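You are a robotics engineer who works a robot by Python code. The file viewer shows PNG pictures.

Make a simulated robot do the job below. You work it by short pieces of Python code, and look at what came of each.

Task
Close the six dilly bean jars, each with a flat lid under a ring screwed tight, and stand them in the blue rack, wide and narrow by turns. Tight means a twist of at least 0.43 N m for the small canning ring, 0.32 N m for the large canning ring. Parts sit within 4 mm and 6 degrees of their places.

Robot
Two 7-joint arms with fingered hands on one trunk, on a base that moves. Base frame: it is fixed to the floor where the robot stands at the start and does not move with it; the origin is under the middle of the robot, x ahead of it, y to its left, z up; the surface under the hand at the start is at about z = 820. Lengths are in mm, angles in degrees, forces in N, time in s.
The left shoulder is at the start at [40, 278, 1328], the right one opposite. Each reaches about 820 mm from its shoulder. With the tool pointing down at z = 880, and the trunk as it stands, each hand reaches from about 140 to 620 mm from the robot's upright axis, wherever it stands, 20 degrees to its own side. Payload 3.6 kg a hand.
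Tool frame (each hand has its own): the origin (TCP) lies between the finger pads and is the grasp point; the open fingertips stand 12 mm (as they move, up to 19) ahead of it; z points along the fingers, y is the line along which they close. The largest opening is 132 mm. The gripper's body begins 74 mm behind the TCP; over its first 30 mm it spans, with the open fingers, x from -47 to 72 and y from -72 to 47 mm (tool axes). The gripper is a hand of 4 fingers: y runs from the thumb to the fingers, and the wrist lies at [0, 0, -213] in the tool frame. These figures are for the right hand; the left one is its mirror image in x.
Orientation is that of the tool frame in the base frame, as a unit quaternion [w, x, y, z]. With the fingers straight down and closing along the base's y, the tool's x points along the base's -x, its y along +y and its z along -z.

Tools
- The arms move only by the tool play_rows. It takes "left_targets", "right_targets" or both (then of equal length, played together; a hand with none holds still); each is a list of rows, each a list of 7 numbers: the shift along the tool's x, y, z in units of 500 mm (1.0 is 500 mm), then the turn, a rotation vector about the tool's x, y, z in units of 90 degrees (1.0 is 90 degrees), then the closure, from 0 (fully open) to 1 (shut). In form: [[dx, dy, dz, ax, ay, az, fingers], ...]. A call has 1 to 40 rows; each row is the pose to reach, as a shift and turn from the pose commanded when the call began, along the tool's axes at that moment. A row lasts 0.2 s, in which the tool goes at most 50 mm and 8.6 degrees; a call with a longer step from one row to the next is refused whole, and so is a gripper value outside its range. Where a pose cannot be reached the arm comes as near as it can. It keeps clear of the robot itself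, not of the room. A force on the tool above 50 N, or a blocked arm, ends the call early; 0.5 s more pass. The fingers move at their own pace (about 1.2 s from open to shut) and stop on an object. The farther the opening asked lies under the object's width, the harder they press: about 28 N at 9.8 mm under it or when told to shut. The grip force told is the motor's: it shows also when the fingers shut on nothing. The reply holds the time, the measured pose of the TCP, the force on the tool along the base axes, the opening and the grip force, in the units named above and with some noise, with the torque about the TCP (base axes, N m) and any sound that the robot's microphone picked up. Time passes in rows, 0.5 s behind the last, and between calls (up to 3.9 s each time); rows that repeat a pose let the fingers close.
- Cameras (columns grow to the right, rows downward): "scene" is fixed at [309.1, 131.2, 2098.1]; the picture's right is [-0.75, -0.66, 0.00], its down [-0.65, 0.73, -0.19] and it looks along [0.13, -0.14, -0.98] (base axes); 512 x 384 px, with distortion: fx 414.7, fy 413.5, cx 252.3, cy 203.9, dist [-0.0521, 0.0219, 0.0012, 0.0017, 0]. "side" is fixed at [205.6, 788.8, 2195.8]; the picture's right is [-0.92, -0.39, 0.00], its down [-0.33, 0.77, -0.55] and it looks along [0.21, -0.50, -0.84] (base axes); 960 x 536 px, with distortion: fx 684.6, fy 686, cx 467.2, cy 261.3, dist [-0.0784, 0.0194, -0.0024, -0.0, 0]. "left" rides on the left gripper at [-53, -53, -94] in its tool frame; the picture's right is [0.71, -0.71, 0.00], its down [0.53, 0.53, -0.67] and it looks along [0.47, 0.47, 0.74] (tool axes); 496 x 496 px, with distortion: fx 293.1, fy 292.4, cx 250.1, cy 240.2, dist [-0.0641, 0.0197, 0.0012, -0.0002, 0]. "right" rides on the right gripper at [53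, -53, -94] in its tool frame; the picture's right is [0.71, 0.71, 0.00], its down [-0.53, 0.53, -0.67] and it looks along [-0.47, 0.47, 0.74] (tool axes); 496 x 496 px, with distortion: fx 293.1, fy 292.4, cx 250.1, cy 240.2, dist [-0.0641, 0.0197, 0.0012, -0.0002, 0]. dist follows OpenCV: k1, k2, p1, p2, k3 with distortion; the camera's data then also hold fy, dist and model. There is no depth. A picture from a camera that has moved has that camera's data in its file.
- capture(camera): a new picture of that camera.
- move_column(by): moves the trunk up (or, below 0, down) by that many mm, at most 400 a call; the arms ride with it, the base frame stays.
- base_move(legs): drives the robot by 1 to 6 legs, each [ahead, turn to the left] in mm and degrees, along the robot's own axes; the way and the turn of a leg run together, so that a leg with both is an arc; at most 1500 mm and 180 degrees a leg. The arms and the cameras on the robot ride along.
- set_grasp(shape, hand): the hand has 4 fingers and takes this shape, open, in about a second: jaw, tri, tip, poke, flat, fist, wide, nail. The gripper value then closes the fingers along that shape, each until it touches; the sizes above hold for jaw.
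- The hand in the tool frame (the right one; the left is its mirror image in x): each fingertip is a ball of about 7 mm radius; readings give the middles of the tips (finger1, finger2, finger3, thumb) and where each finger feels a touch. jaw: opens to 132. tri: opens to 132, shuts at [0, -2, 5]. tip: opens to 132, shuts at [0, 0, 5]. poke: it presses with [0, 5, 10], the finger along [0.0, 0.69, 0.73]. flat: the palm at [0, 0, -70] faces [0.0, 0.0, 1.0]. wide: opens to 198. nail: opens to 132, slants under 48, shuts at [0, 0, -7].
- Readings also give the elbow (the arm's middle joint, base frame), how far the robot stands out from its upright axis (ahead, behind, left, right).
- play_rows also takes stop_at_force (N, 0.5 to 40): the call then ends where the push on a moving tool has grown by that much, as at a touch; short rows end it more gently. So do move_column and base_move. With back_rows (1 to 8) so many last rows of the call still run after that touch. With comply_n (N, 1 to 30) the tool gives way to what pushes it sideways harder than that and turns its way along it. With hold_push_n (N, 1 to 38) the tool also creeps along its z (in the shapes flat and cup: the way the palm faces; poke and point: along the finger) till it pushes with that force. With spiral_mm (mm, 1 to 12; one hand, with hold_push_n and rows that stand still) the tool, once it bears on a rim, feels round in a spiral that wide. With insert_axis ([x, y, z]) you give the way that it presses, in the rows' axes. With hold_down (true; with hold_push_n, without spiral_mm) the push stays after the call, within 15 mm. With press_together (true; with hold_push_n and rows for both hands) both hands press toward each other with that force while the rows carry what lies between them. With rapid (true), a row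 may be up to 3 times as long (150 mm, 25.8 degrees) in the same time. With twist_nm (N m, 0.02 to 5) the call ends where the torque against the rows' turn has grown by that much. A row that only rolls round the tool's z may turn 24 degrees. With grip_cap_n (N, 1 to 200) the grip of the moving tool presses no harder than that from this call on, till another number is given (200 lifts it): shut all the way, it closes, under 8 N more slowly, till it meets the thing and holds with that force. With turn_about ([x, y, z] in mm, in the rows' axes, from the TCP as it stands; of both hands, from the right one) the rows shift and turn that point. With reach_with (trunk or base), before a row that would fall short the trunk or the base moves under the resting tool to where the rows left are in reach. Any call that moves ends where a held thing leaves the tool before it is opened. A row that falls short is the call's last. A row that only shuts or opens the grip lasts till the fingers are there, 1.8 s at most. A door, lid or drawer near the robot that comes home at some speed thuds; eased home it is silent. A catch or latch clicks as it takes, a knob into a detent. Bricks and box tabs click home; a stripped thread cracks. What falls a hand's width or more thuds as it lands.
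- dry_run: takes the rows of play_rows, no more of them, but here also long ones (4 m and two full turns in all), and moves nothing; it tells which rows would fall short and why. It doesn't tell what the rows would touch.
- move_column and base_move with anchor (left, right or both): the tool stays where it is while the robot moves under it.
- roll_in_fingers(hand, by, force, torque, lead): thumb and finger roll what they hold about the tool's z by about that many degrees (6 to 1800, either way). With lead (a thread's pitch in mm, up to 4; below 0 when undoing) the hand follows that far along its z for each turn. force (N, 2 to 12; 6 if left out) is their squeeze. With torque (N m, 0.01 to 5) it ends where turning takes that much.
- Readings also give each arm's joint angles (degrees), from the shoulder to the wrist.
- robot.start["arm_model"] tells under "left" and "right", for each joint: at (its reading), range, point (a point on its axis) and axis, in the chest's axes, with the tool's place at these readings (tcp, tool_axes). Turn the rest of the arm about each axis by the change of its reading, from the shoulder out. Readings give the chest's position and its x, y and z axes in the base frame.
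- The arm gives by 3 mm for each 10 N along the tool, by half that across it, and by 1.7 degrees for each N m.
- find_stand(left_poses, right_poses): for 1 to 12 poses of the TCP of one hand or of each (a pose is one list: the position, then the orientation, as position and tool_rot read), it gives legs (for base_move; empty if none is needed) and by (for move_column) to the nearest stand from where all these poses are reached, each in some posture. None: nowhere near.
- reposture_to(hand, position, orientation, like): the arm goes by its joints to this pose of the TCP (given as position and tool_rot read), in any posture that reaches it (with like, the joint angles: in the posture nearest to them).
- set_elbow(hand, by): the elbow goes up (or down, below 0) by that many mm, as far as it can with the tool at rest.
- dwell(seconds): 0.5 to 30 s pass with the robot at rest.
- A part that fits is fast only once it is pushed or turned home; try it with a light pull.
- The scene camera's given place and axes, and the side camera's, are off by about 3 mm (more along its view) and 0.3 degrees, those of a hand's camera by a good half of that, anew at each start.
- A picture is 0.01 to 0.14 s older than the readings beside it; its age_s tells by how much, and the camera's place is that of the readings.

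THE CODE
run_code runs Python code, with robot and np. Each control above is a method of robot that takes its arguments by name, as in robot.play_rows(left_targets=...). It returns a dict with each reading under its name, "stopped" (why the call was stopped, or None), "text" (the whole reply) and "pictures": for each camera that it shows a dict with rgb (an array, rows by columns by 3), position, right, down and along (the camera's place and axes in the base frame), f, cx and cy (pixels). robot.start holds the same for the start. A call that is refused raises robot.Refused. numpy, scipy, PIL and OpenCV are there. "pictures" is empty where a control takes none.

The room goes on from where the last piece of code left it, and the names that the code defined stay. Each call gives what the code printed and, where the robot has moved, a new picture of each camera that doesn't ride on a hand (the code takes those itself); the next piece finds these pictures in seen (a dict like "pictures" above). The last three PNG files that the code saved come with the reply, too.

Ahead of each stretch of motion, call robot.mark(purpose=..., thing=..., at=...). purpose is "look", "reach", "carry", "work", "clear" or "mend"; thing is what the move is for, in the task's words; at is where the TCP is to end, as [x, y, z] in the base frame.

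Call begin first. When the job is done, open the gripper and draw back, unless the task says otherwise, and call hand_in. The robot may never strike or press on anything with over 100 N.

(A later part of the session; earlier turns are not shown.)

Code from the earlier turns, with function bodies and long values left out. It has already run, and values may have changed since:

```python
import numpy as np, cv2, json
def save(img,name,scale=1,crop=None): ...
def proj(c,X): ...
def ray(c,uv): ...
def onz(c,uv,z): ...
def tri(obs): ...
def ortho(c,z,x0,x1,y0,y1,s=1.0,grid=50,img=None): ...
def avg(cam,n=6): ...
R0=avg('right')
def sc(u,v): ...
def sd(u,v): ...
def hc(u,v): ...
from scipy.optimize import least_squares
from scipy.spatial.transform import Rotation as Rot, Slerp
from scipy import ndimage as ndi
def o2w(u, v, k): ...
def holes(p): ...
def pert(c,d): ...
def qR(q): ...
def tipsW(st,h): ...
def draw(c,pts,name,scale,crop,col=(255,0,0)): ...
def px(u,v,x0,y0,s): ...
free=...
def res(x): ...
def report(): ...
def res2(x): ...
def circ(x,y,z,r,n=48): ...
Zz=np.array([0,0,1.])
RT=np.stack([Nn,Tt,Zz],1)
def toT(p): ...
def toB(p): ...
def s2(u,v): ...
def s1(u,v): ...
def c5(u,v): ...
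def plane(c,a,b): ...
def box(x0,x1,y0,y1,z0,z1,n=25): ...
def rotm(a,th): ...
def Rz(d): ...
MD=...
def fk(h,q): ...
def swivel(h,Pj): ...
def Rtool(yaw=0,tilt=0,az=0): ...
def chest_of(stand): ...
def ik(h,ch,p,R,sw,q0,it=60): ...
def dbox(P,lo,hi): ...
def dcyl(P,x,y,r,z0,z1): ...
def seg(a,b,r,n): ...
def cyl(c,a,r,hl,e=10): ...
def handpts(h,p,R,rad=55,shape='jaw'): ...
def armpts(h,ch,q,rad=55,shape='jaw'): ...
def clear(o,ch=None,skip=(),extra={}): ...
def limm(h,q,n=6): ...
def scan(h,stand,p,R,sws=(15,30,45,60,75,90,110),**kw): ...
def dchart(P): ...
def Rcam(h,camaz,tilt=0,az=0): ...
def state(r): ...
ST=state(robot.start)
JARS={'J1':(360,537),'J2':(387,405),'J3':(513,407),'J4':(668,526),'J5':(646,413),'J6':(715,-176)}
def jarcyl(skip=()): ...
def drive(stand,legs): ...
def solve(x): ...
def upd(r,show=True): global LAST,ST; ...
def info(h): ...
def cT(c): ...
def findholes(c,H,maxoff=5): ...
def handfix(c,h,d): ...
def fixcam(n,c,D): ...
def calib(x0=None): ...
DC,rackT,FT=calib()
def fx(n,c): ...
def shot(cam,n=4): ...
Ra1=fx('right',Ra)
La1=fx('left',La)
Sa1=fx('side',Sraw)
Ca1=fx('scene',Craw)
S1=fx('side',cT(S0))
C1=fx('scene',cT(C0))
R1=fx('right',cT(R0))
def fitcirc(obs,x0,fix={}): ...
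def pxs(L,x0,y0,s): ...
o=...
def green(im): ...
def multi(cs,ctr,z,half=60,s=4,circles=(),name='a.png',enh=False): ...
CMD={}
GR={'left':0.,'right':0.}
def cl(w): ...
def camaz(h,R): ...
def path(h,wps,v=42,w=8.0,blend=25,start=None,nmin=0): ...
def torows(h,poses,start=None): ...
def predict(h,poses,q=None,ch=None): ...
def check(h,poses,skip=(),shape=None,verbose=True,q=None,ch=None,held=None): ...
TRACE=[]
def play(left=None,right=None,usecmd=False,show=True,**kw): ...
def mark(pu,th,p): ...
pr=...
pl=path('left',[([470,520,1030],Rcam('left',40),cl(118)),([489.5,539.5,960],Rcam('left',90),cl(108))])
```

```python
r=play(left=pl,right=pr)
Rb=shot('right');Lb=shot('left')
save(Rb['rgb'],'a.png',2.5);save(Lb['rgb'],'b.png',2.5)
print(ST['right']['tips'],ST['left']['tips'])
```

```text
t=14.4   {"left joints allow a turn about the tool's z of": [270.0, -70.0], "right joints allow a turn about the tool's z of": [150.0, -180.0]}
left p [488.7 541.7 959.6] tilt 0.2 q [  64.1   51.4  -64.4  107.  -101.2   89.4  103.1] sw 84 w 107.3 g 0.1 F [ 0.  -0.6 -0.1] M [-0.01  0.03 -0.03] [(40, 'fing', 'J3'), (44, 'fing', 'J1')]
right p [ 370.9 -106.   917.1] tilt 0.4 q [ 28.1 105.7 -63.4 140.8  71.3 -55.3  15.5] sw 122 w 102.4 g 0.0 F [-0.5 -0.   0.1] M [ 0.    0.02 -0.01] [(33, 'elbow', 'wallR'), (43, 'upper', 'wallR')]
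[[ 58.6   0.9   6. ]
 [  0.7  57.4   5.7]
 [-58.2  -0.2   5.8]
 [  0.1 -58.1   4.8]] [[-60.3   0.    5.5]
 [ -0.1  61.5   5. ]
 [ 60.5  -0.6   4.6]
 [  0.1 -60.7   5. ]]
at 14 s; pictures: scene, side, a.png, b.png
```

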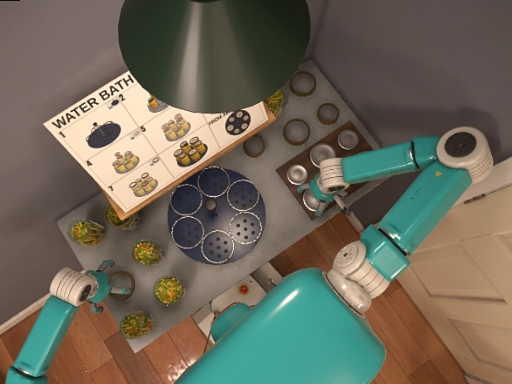

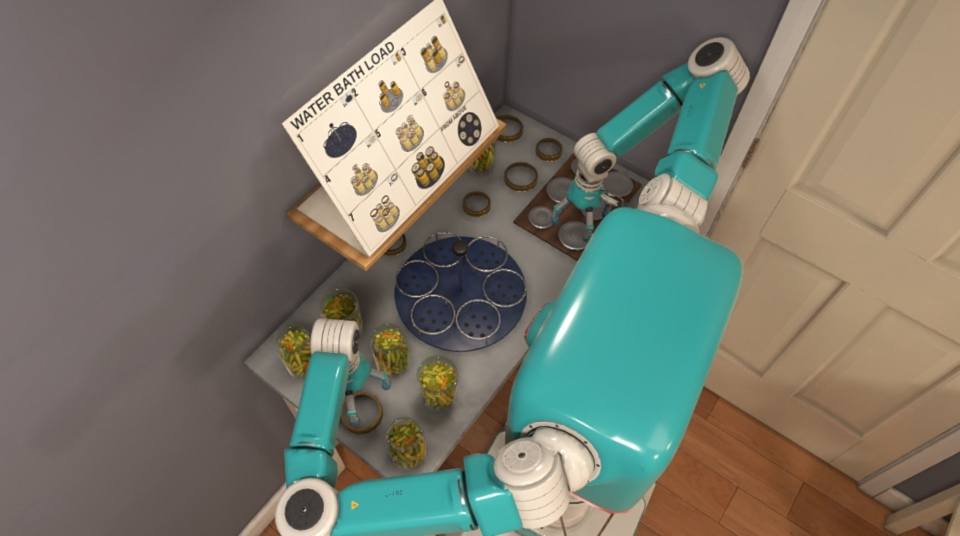

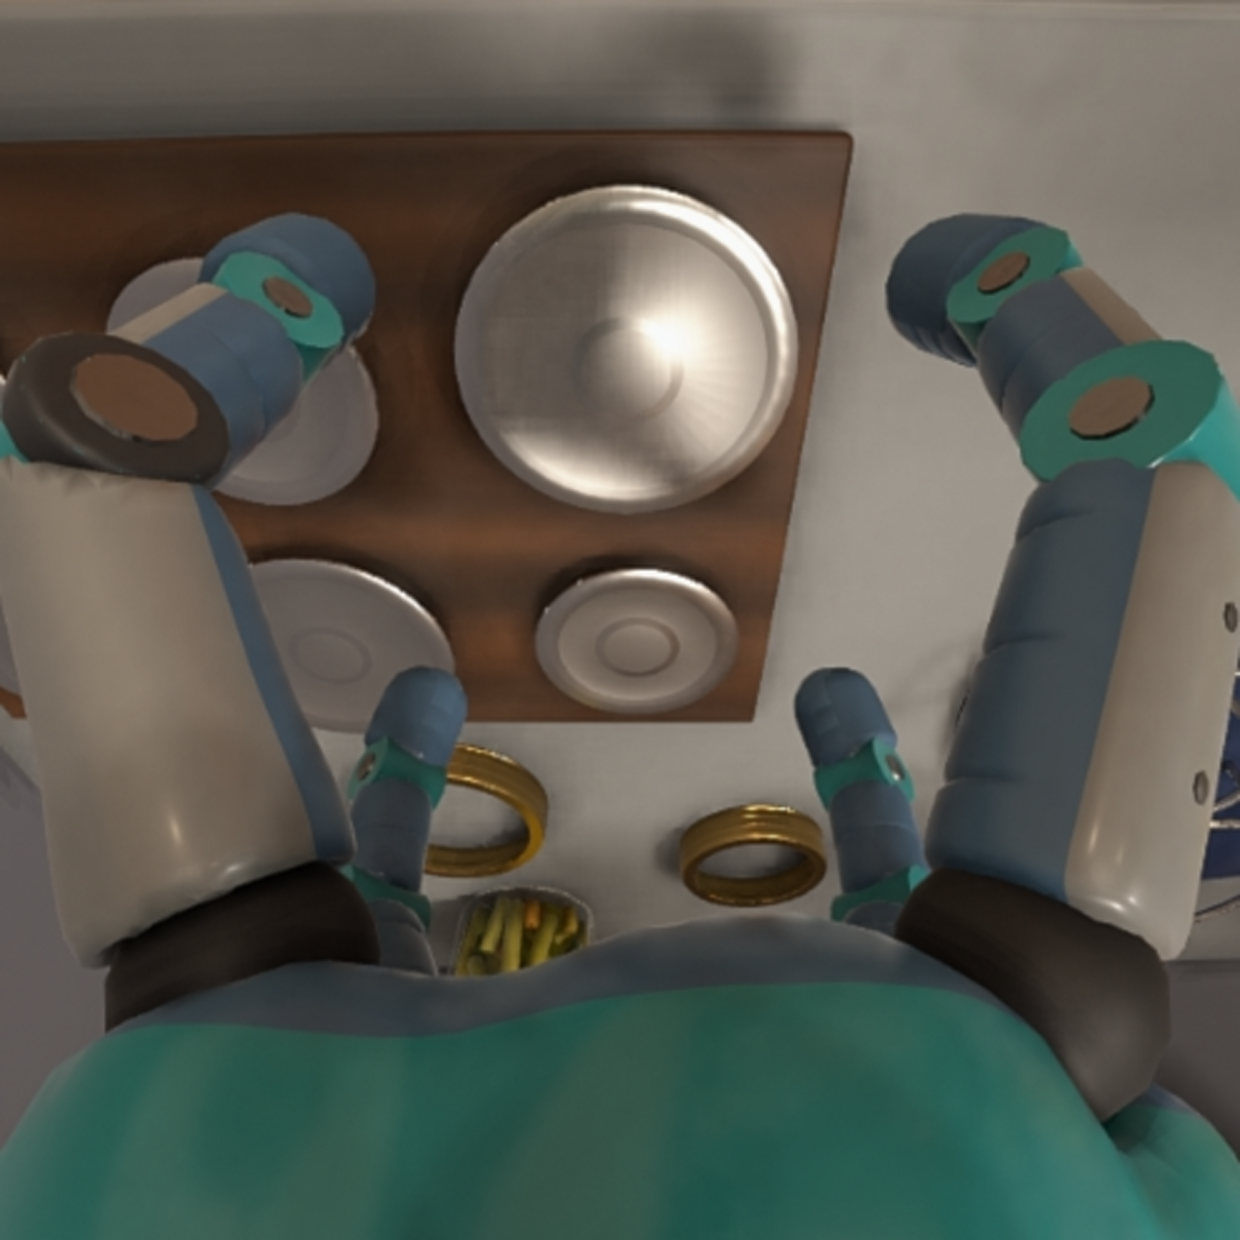

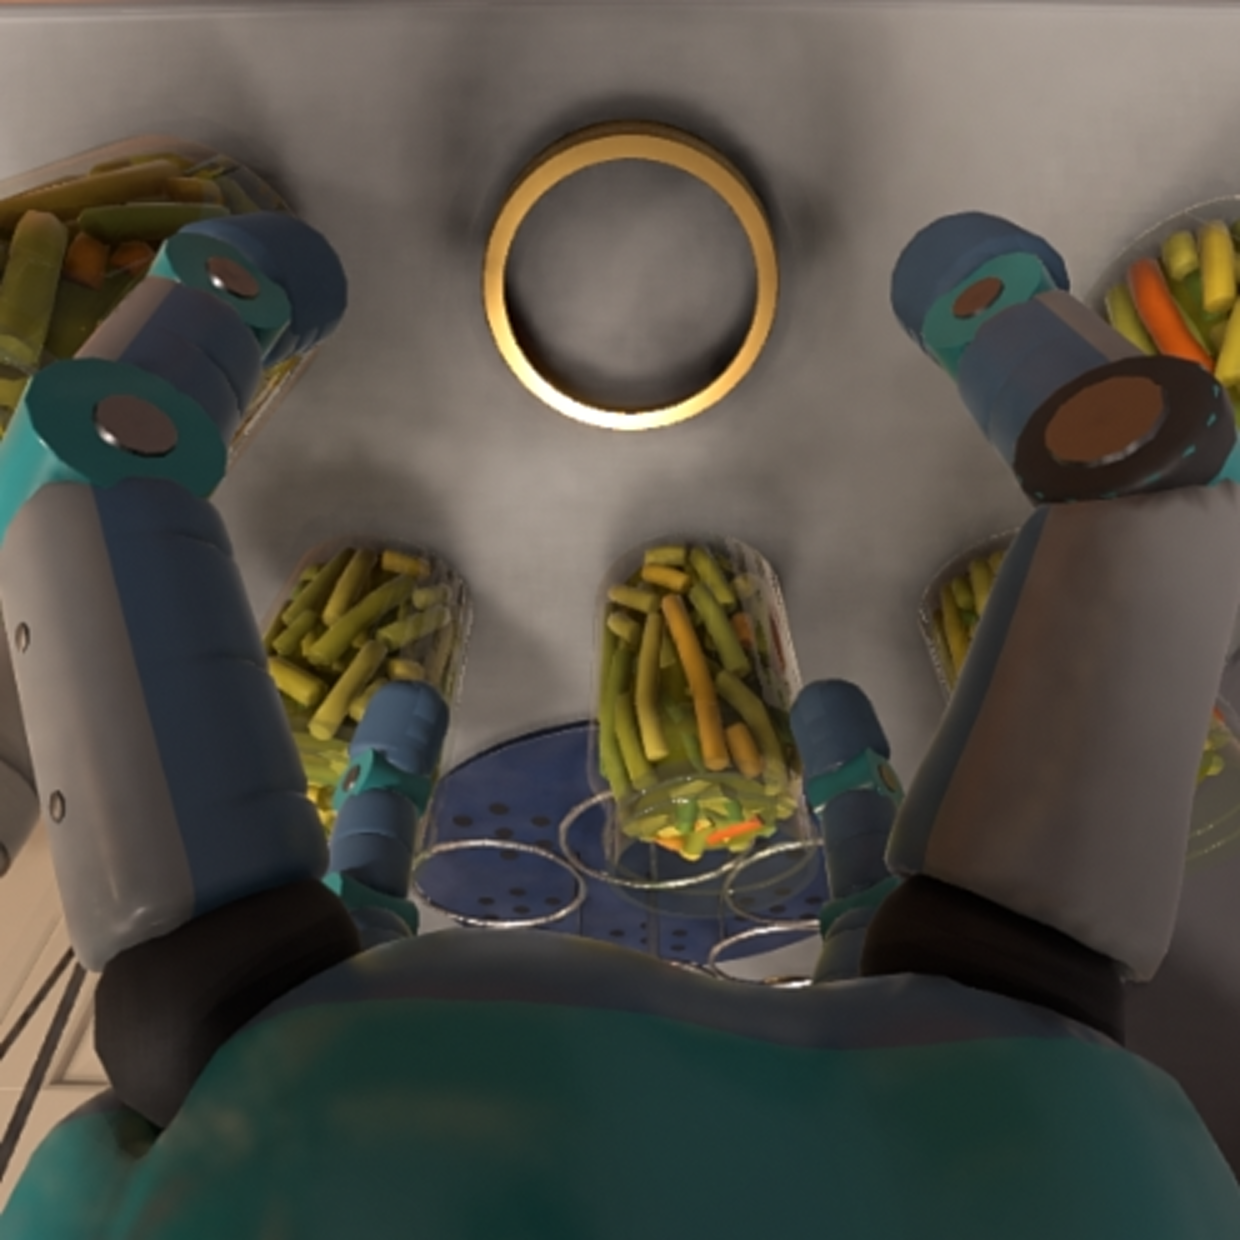

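```python
CO={'right':np.array([53,-53,-94.]),'left':np.array([-53,-53,-94.])}
for h,c in(('right',Rb),('left',Lb)): print(h,c['raw']['position'],ST[h]['p']+ST[h]['R']@CO[h])
print('start',cT(R0)['position'],toT(robot.start['right_position'])+RT.T@qR(robot.start['right_tool_rot'])@CO['right'])
def edges(c,x,y,z,r,dr=3,angs=None,ch='lum',sign=0,minstr=2.0):
    f=c['rgb'].astype(np.float32)
    img={'lum':f.mean(2),'rb':(f[...,0]-f[...,2])/(f.mean(2)+10)*100,'gr':(f[...,1]-0.62*f[...,0]-0.38*f[...,2])/(f.mean(2)+20)*500}[ch].astype(np.float32)
    angs=np.radians(np.arange(0,360,6) if angs is None else angs);rr=np.arange(r-dr-1.5,r+dr+1.5,.1);out=[]
    for a in angs:
        prof=0
        for da in(-.03,0,.03):
            W=np.stack([x+rr*np.cos(a+da),y+rr*np.sin(a+da),np.full(len(rr),z)],1);uv=proj(c,W)
            prof=prof+ndi.map_coordinates(img,[uv[:,1],uv[:,0]],order=1,mode='nearest')/3
        if uv.min()<1 or uv[:,0].max()>img.shape[1]-2 or uv[:,1].max()>img.shape[0]-2: continue
        g=ndi.gaussian_filter1d(prof,4,order=1)*10;g=np.abs(g) if sign==0 else g*sign;i=15+np.argmax(g[15:-15])
        if g[i]>minstr and 15<i<len(g)-16: out.append(proj(c,[x+rr[i]*np.cos(a),y+rr[i]*np.sin(a),z])[0])
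    return np.array(out)
def autofit(cs,x0,fix={},dr=3,**kw):
    x=np.array(x0,float)
    for d in(dr,1.8):
        ob=[(c,edges(c,*x,dr=d,**kw)) for c in cs];ob=[o for o in ob if len(o[1])];x,e=fitcirc(ob,x,fix)
    return x,[len(o[1]) for o in ob],round(float(np.median(np.abs(e))),2)
print('L1',autofit([Rb,R1],[372.7,-108.7,841,41],ch='rb',sign=1))
print('S1',autofit([Rb,R1],[468,-105,841,33],ch='rb',sign=1))
print('L1 Rb only',autofit([Rb],[372.7,-108.7,840,41],{2:840},ch='rb',sign=1))
print('ring inner',autofit([Lb,La1],[489.5,539.5,838,37],ch='rb',sign=1))
print('ring outer',autofit([Lb,La1],[489.5,539.5,838,43.5],ch='rb',sign=-1))
multi([Rb,R1],(372.7,-108.7),840,50,7,[(372.7,-108.7,41)],'a.png')
save(Rb['rgb'],'b.png',8,(165,210,345,380))
```

```text
right [ 294.7 -107.2 1010.8] [ 296.5 -106.5 1011.5]
left [ 488.7  616.9 1054.1] [ 489.   617.  1053.3]
start [ 237.2 -146.5 1220.7] [ 237.5 -146.  1221.1]
L1 (array([ 369.1, -109.1,  846.3,   40.4]), [60, 56], 0.2)
S1 (array([ 471.2, -105.2,  836.5,   34.6]), [60, 44], 0.35)
L1 Rb only (array([ 372. , -109.1,  840. ,   42. ]), [60], 0.1)
ring inner (array([490.6, 540.4, 836.8,  37.3]), [43, 29], 0.7)
ring outer (array([491.1, 539.8, 833.8,  44.5]), [56, 40], 0.5)
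at 14 s; pictures: a.png, b.png
```

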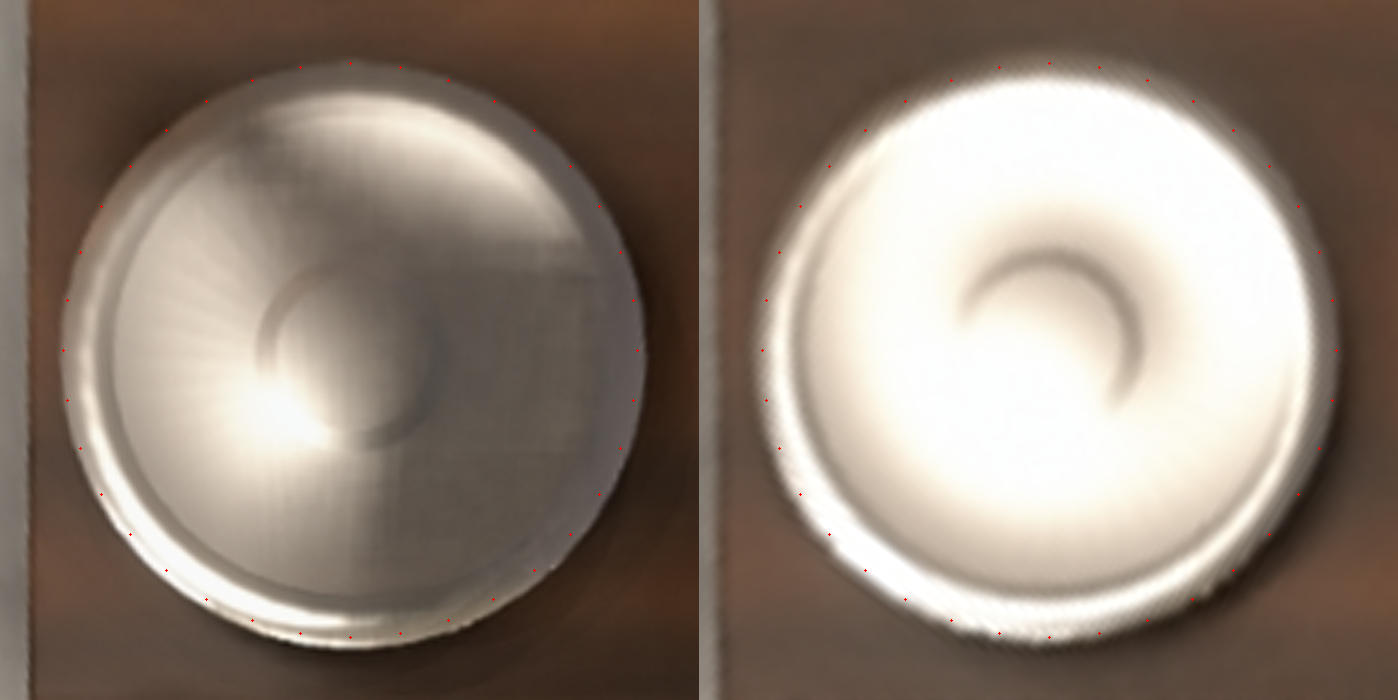

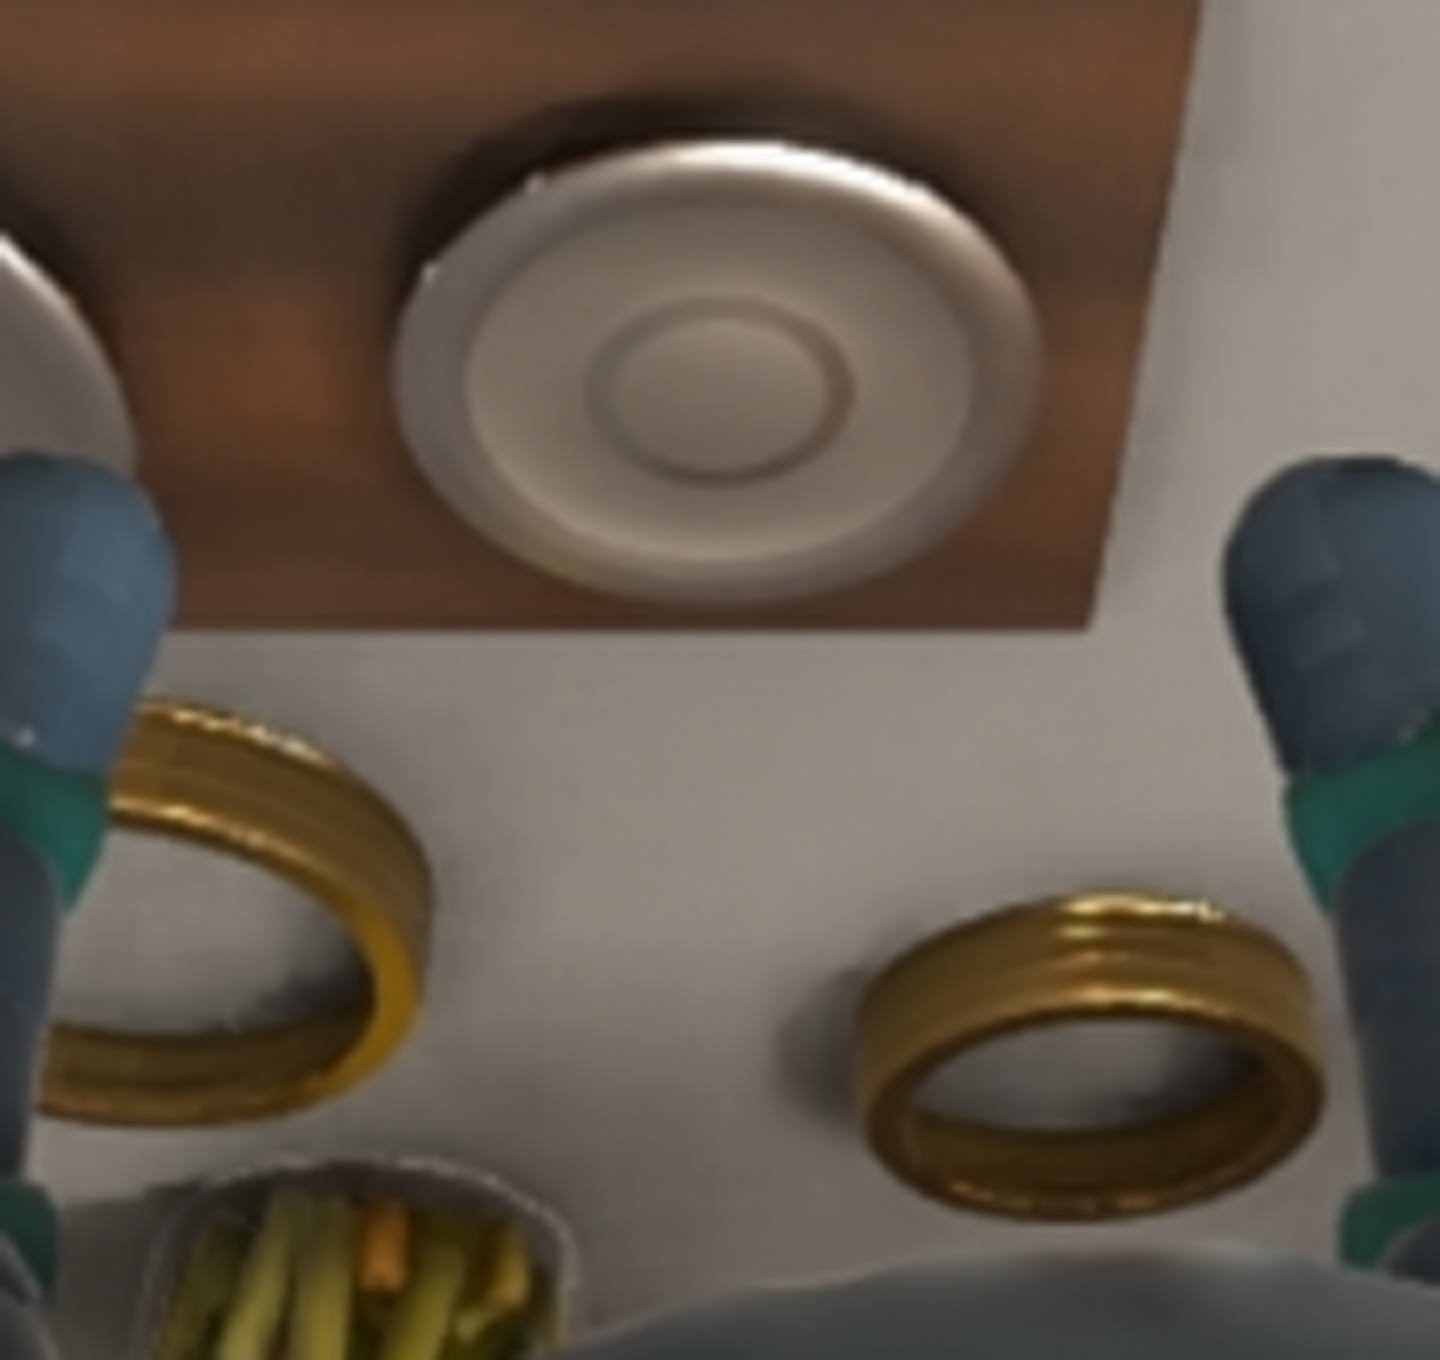

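```python
cs=[robot.capture(camera='right') for i in range(5)];print(cs[0].keys())
print(np.array([toT(c['pictures']['right']['position']) for c in cs]))
np.set_printoptions(precision=3);print(np.array([toT(c['pictures']['right']['along']) for c in cs]),ST['right']['R']@np.array([-.4722,.4722,.7445]));np.set_printoptions(precision=1)
def p25(u,v): return px(u,v,0,0,2.5)
for k,uv in(('boardFL',p25(853,131)),('boardBL',px(1090,630,165,210,8)),('L1',p25(632,368)),('S1',px(720,391,165,210,8))):
    ob=[({'C':C1,'S':S1,'R':R1}[n],u) for n,u in free[k]]+[(Rb,uv)]
    print(k,FT[k],*tri(ob),onz(Rb,uv,FT[k][2]))
print('L2',tri([(Rb,p25(332,655)),(C1,sc(1132,461)),(S1,px(343,480,520,130,8))]))
o=[(Rb,pxs([(1090,893),(950,925),(1250,930)],165,210,8))]
print('ring S bottom',onz(Rb,px(1095,893,165,210,8),820),'top inner near/far',onz(Rb,[px(1110,1018,165,210,8),px(1070,1222,165,210,8)],838))
print(autofit([Rb],[622,-44,838,29.5],{2:838},ch='rb',sign=1,angs=np.arange(90,270,6)))
Sb=shot('side');Cb=shot('scene')
multi([Rb,Sb,Cb],(622,-44),838,55,4,[(622,-44,35),(622,-44,29)],'a.png')
```

```text
dict_keys(['stopped', 'text', 'taken', 'pictures'])
[[ 294.7 -107.2 1010.8]
 [ 294.7 -107.2 1010.8]
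 [ 294.7 -107.2 1010.8]
 [ 294.7 -107.2 1010.8]
 [ 294.7 -107.2 1010.8]]
[[ 0.665  0.001 -0.747]
 [ 0.665  0.001 -0.747]
 [ 0.665  0.001 -0.747]
 [ 0.665  0.001 -0.747]
 [ 0.665  0.001 -0.747]] [ 0.664  0.004 -0.748]
boardFL [323.3 -59.5 826.2] [323.  -59.4 825.3] [array([-0.1,  0.1]), array([0.2, 0. ]), array([ 0.3, -0.2]), array([-0.6,  2.5])] [[321.6 -59.5 826.2]]
boardBL [522.  -58.8 826.3] [520.9 -58.9 827.9] [array([ 0.1, -0.2]), array([0.3, 0. ]), array([ 0.4, -0.2])] [[523.1 -58.8 826.3]]
L1 [ 372.7 -108.7  841.5] [ 372.4 -108.5  841. ] [array([0.1, 0.3]), array([0. , 0.4]), array([ 0.3, -0.1]), array([-1.5,  3. ])] [[ 370.2 -107.6  841.5]]
S1 [ 468.1 -104.8  841.5] [ 468.2 -104.8  840.3] [array([ 0.3, -0.3]), array([-0.1,  0.4]), array([ 0.4, -0.3]), array([0.6, 0.9])] [[ 465.9 -105.3  841.5]]
L2 (array([ 474. , -209.3,  837.8]), [array([-0. ,  0.2]), array([0.1, 0. ]), array([-0.1,  0.1])])
ring S bottom [[591.2 -49.1 820. ]] top inner near/far [[595.  -48.8 838. ]
 [657.7 -47.3 838. ]]
(array([624. , -47.1, 838. ,  29.8]), [27], 0.3)
at 14 s; pictures: a.png
```

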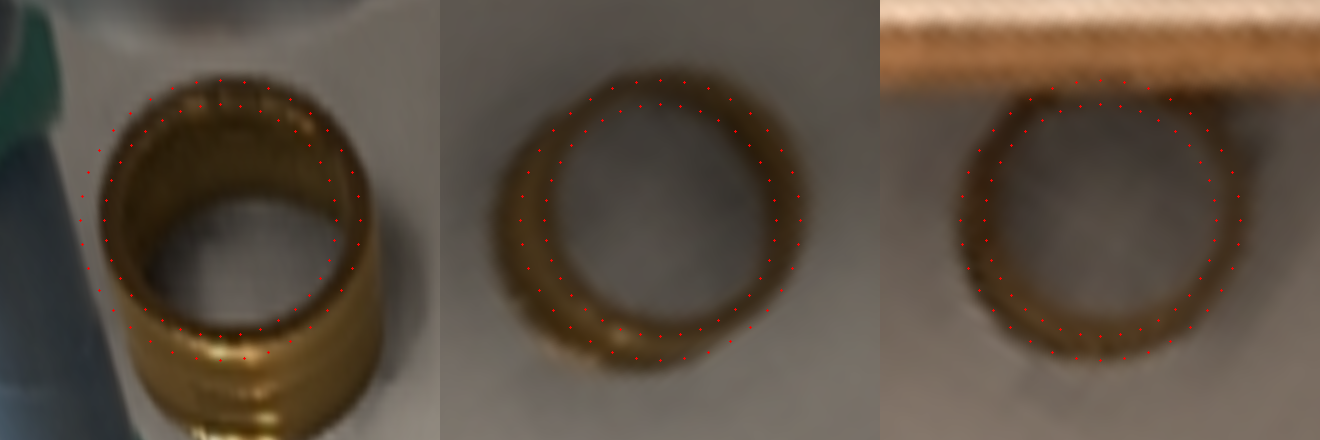

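```python
MT={}
for h,sx in(('right',1),('left',-1)):
    al=np.array([-.4724*sx,.4724,.7441]);al/=np.linalg.norm(al);ri=np.array([1,sx,0])/np.sqrt(2)
    MT[h]=(np.array([53.3*sx,-53.3,-93.9]),np.stack([ri,np.cross(al,ri),al],1))
def mix(p,R,p2,R2,k): return p+k*(p2-p),Rot.from_rotvec(k*Rot.from_matrix(R2@R.T).as_rotvec()).as_matrix()@R
def campose(h,c):
    Rc=np.stack([c['right'],c['down'],c['along']],1);u,_,vt=np.linalg.svd(Rc);R=u@vt@MT[h][1].T;return c['position']-R@MT[h][0],R
def setcam(h,raw,p,R):
    c=dict(raw);c['position']=p+R@MT[h][0];Rc=R@MT[h][1];c['right'],c['down'],c['along']=Rc.T;return c
def shot(cam,n=4,k=0.4):
    raw=cT(avg(cam,n))
    if cam in MT:
        s=ST[cam]
        if not s.get('fused'): s['p'],s['R']=mix(s['p'],s['R'],*campose(cam,raw),k);s['fused']=True
        raw=setcam(cam,raw,s['p'],s['R'])
    c=fx(cam,raw);c['ST']=ST;c['raw']=raw;return c
def play(left=None,right=None,usecmd=False,show=True,k=0.6,**kw):
    ps={h:p for h,p in(('left',left),('right',right)) if p};n=max(len(p) for p in ps.values());args={};before=ST
    for h in ps:
        ps[h]=ps[h]+[ps[h][-1]]*(n-len(ps[h]));args[h+'_targets']=torows(h,ps[h],CMD.get(h) if usecmd else None)
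    r=upd(robot.play_rows(**args,**kw),show)
    for h in('left','right'):
        s=ST[h];s['pm'],s['Rm']=s['p'],s['R'];tgt=ps[h][-1][:2] if h in ps else (before[h]['p'],before[h]['R'])
        if (h not in ps or not r['stopped']) and np.linalg.norm(tgt[0]-s['p'])<5 and np.linalg.norm(ST['ch'][0]-before['ch'][0])<5: s['p'],s['R']=mix(*tgt,s['p'],s['R'],k if h in ps else .3)
        if h in ps:
            GR[h]=ps[h][-1][2];CMD[h]=ps[h][-1][:2] if not r['stopped'] else None;TRACE.append((h,before,ps[h],ST))
            if show: print('   off',s['pm']-tgt[0],end=' ');info(h)
    return r
def hold(h,g=None,n=1): return [(ST[h]['p'],ST[h]['R'],GR[h] if g is None else g)]*n
Rb=shot('right');Lb=shot('left')
print(autofit([Rb],[372.7,-108.7,841,41.7],{2:841},ch='rb',sign=1),autofit([Lb],[490,540,837,37],{2:837},ch='rb',sign=1))
mark('reach','large flat lid and large canning ring',[372.5,-108.8,845.3])
pr=path('right',[([372.3,-108.8,845.3],Rcam('right',180),cl(97))],v=30)
pl=path('left',[([490.7,540.2,835.3],Rcam('left',90),cl(102))],v=36)
_=check('right',pr);_=check('left',pl)
r=play(left=pl,right=pr)
Rc_=shot('right');Lc=shot('left')
print(autofit([Rc_],[372.7,-108.7,841,41.7],{3:41.6},ch='rb',sign=1),autofit([Rc_,Rb],[372.7,-108.7,841,41.7],ch='rb',sign=1),autofit([Lc,Lb],[490,540,837,37],ch='rb',sign=1))
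save(Rc_['rgb'],'a.png',2.5);save(Lc['rgb'],'b.png',2.5)
```

```text
(array([ 372.3, -108.3,  841. ,   41.8]), [60], 0.1) (array([492.2, 542.6, 837. ,  35.6]), [53], 0.2)
right 4 rows; end q [ 22.9  94.1 -67.7 132.2  58.8 -53.6  18.8] sw 121 lim 5 err 0.000 [(32, ('elbow', 'wallR'), 1), (40, ('upper', 'wallR'), 2), (44, ('fore0', 'wallR'), 2), (95, ('body', 'table'), 3), (102, ('fore', 'wallR'), 3)]
left 5 rows; end q [  54.8   43.9  -71.8   95.5 -113.3   77.9   99. ] sw 85 lim 27 err 0.000 [(40, ('fing', 'J3'), 0), (43, ('body', 'J1'), 2), (45, ('body', 'J3'), 4), (46, ('fing', 'J1'), 0), (57, ('fing', 'J2'), 0)]
t=15.9   {"left joints allow a turn about the tool's z of": [270.0, -110.0], "right joints allow a turn about the tool's z of": [160.0, -190.0]}
   off [ 2.2 -1.8 -0.6] left p [492.  539.1 834.9] tilt 0.2 q [  55.    43.5  -71.5   95.3 -113.5   78.5   99. ] sw 84 w 99.3 g 0.0 F [ 0.6 -0.   0.8] M [-0.03 -0.02 -0.03] [(40, 'fing', 'J3'), (42, 'body', 'J3')]
   off [ 1.3 -0.4  0. ] right p [ 373.1 -109.   845.3] tilt 0.1 q [ 22.4  94.3 -67.1 132.3  58.7 -53.8  19.1] sw 121 w 96.6 g 0.1 F [-0.9  0.5 -0.3] M [0.01 0.   0.06] [(33, 'elbow', 'wallR'), (40, 'upper', 'wallR')]
(array([ 371.8, -108.1,  841.4,   41.6]), [59], 0.2) (array([ 372.4, -108.2,  840.6,   41.9]), [59, 60], 0.2) (array([491.8, 543.2, 838.5,  35.6]), [59, 50], 0.4)
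at 16 s; pictures: scene, side, a.png, b.png
```

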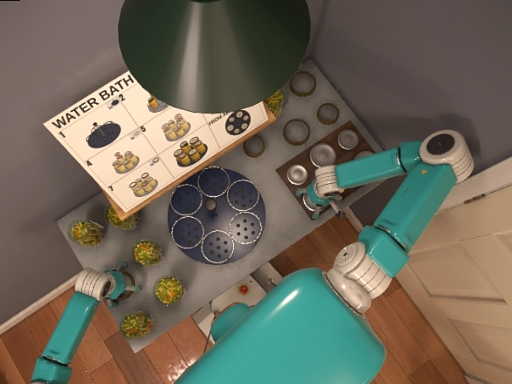

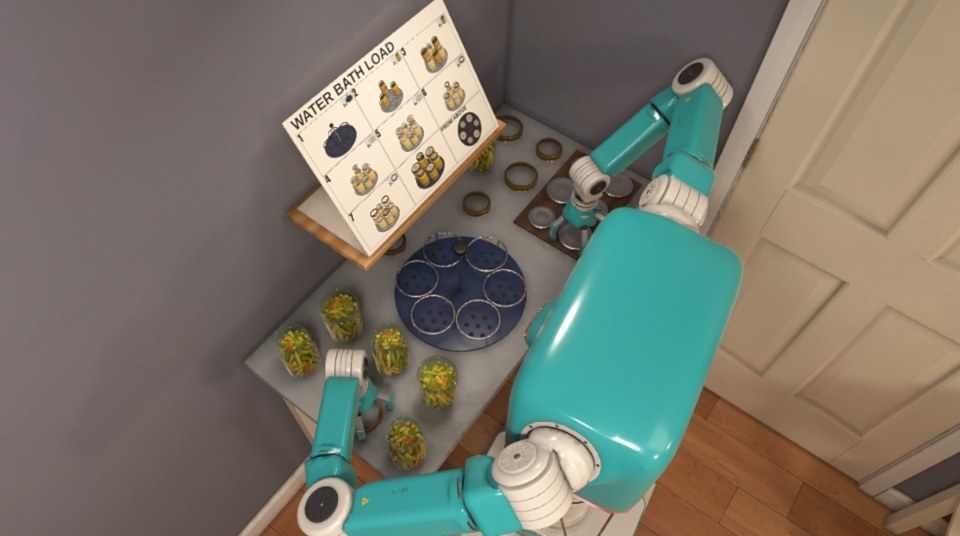

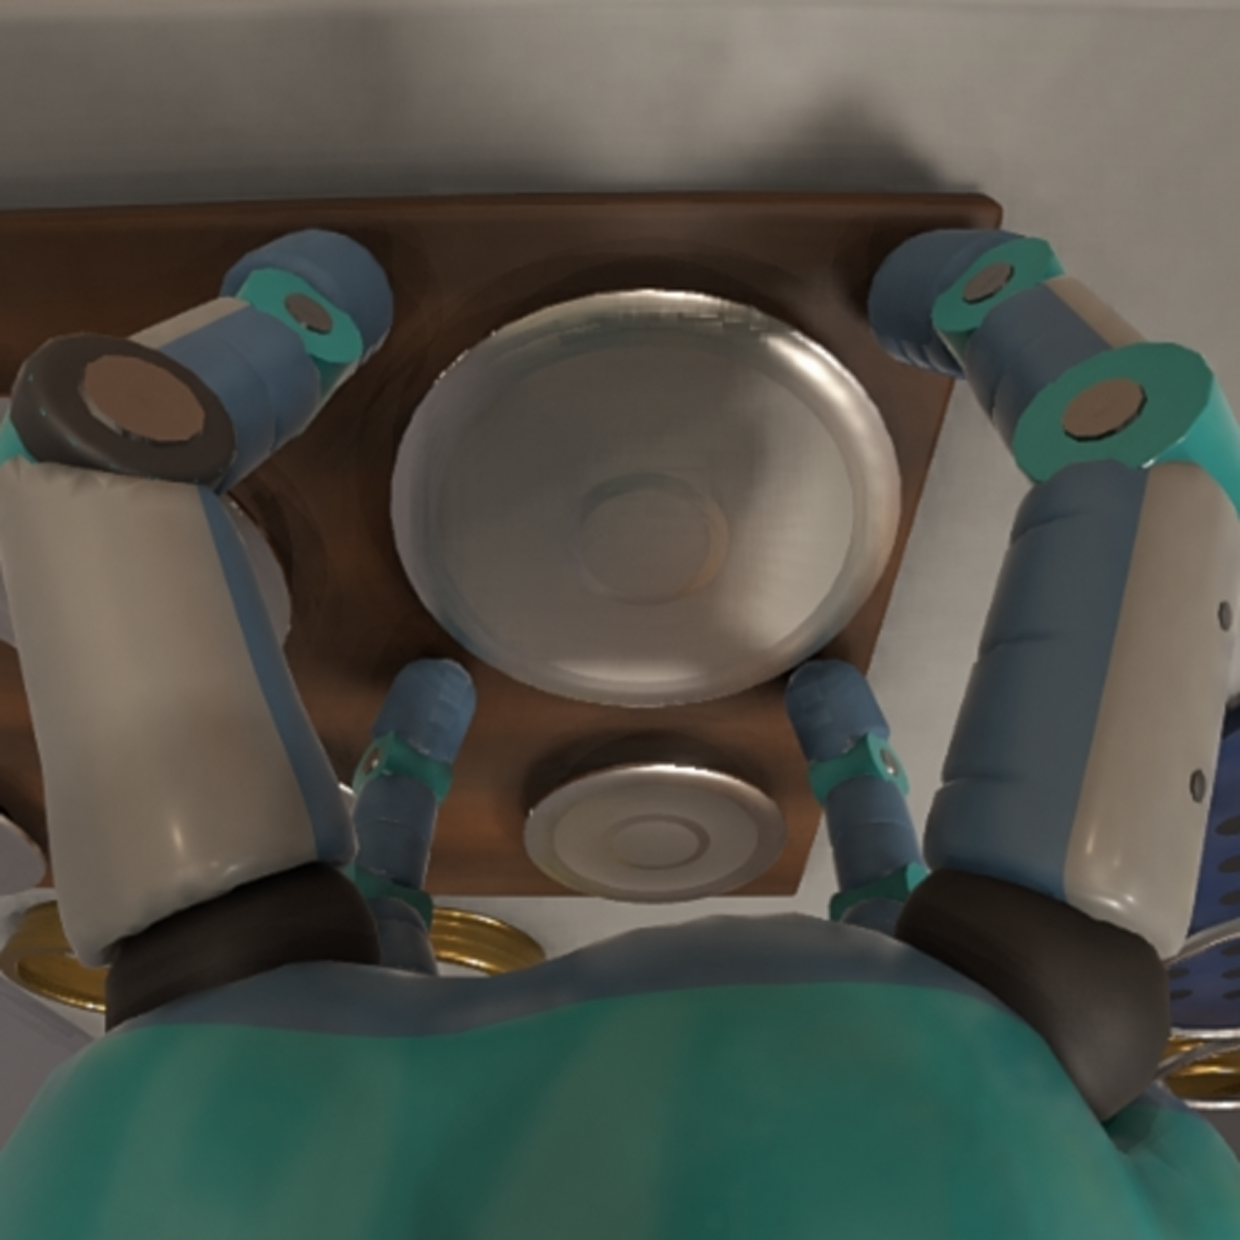

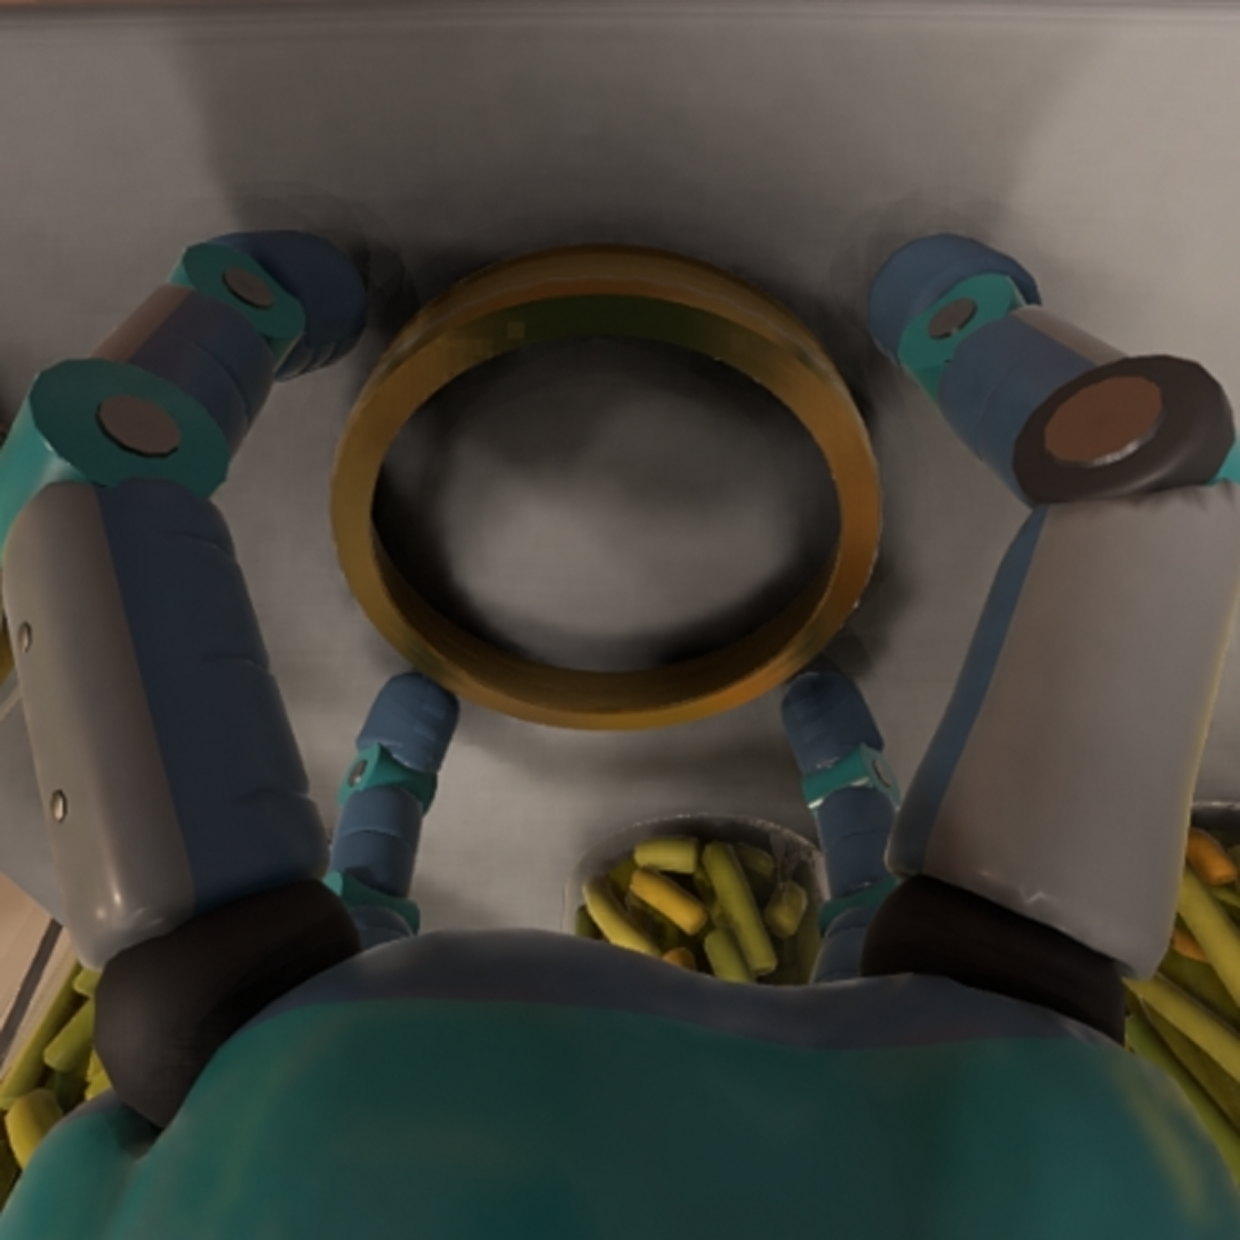

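```python
def tipc(h):
    T=ST[h]['tips'];f=least_squares(lambda x:np.hypot(T[:,0]-x[0],T[:,1]-x[1])-x[2],[0,0,40]).x;return np.r_[f,T[:,2].mean()]
r=play(right=hold('right',1.0),grip_cap_n=8)
print(ST['right']['tips'],tipc('right'))
R_=Rcam('left',90);p_=np.array([491.6,542.0,835.3])
r=play(left=[(p_,R_,GR['left']),(p_,R_,1.0)],grip_cap_n=28)
print(ST['left']['tips'],tipc('left'))
Rd=shot('right');Ld=shot('left')
def intool(h,x): return ST[h]['R'].T@(np.asarray(x[:3])-ST[h]['p'])
x=autofit([Rd],[372.7,-108.7,841,41.7],{3:41.7},ch='rb',sign=1);print(x,intool('right',x[0]))
x=autofit([Ld],[491.6,542,838,35.6],{3:35.6},ch='rb',sign=1);print(x,intool('left',x[0]))
save(Rd['rgb'],'a.png',2.5);save(Ld['rgb'],'b.png',2.5)
```

```text
t=17.4   {'left_mean force': [0.07, 0.16, -0.02], 'right_mean force': [0.18, -0.05, 0.0], 'right_touch': [[40.7, -1.5, 5.4], [1.0, 40.0, 4.9], [-40.3, 1.5, 5.4], [-1.4, -42.2, 4.6]], "right joints allow a turn about the tool's z of": [160.0, -190.0]}
   off [ 1.4 -0.1  1.2] right p [ 373.3 -109.3  845. ] tilt 0.2 q [ 22.4  94.4 -67.1 132.3  58.7 -53.8  19.1] sw 121 w 77.7 g 7.7 F [-0.1  0.4 -0.5] M [-0.    0.02  0.  ] [(33, 'elbow', 'wallR'), (40, 'upper', 'wallR')]
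[[ 45.2  -0.5   5.5]
 [  0.2  44.8   5.7]
 [-44.6  -0.1   5.1]
 [  0.  -45.1   5.3]] [ 0.3 -0.2 44.9  5.4]
t=19.1   {'left_touch': [[-43.3, 0.6, 5.2], [0.0, 44.5, 5.0], [44.2, -0.3, 5.5], [0.4, -44.6, 4.9]], 'right_touch': [[40.9, -0.9, 4.7], [1.3, 39.2, 5.3], [-40.9, 1.3, 4.5], [-1.2, -42.1, 4.7]], "left joints allow a turn about the tool's z of": [270.0, -110.0]}
   off [1.3 0.6 0.6] left p [492.4 542.4 835.7] tilt 0.1 q [  54.8   44.2  -71.4   95.8 -113.5   78.4   98.9] sw 84 w 80.6 g 28.0 F [-0.2 -0.7 -0.1] M [-0.01 -0.02 -0.02] [(44, 'body', 'J1'), (47, 'body', 'J3')]
[[-47.5   0.1   5.1]
 [ -0.6  47.4   4.5]
 [ 47.1   0.5   5.6]
 [ -0.1 -46.7   5. ]] [-0.2  0.4 47.2  5. ]
(array([ 371.3, -110.9,  841.7,   41.7]), [45], 0.2) [-0.1 -2.1  2.6]
(array([493.6, 544.3, 838.7,  35.6]), [57], 0.4) [-0.7 -2.8 -3.1]
at 19 s; pictures: scene, side, a.png, b.png
```

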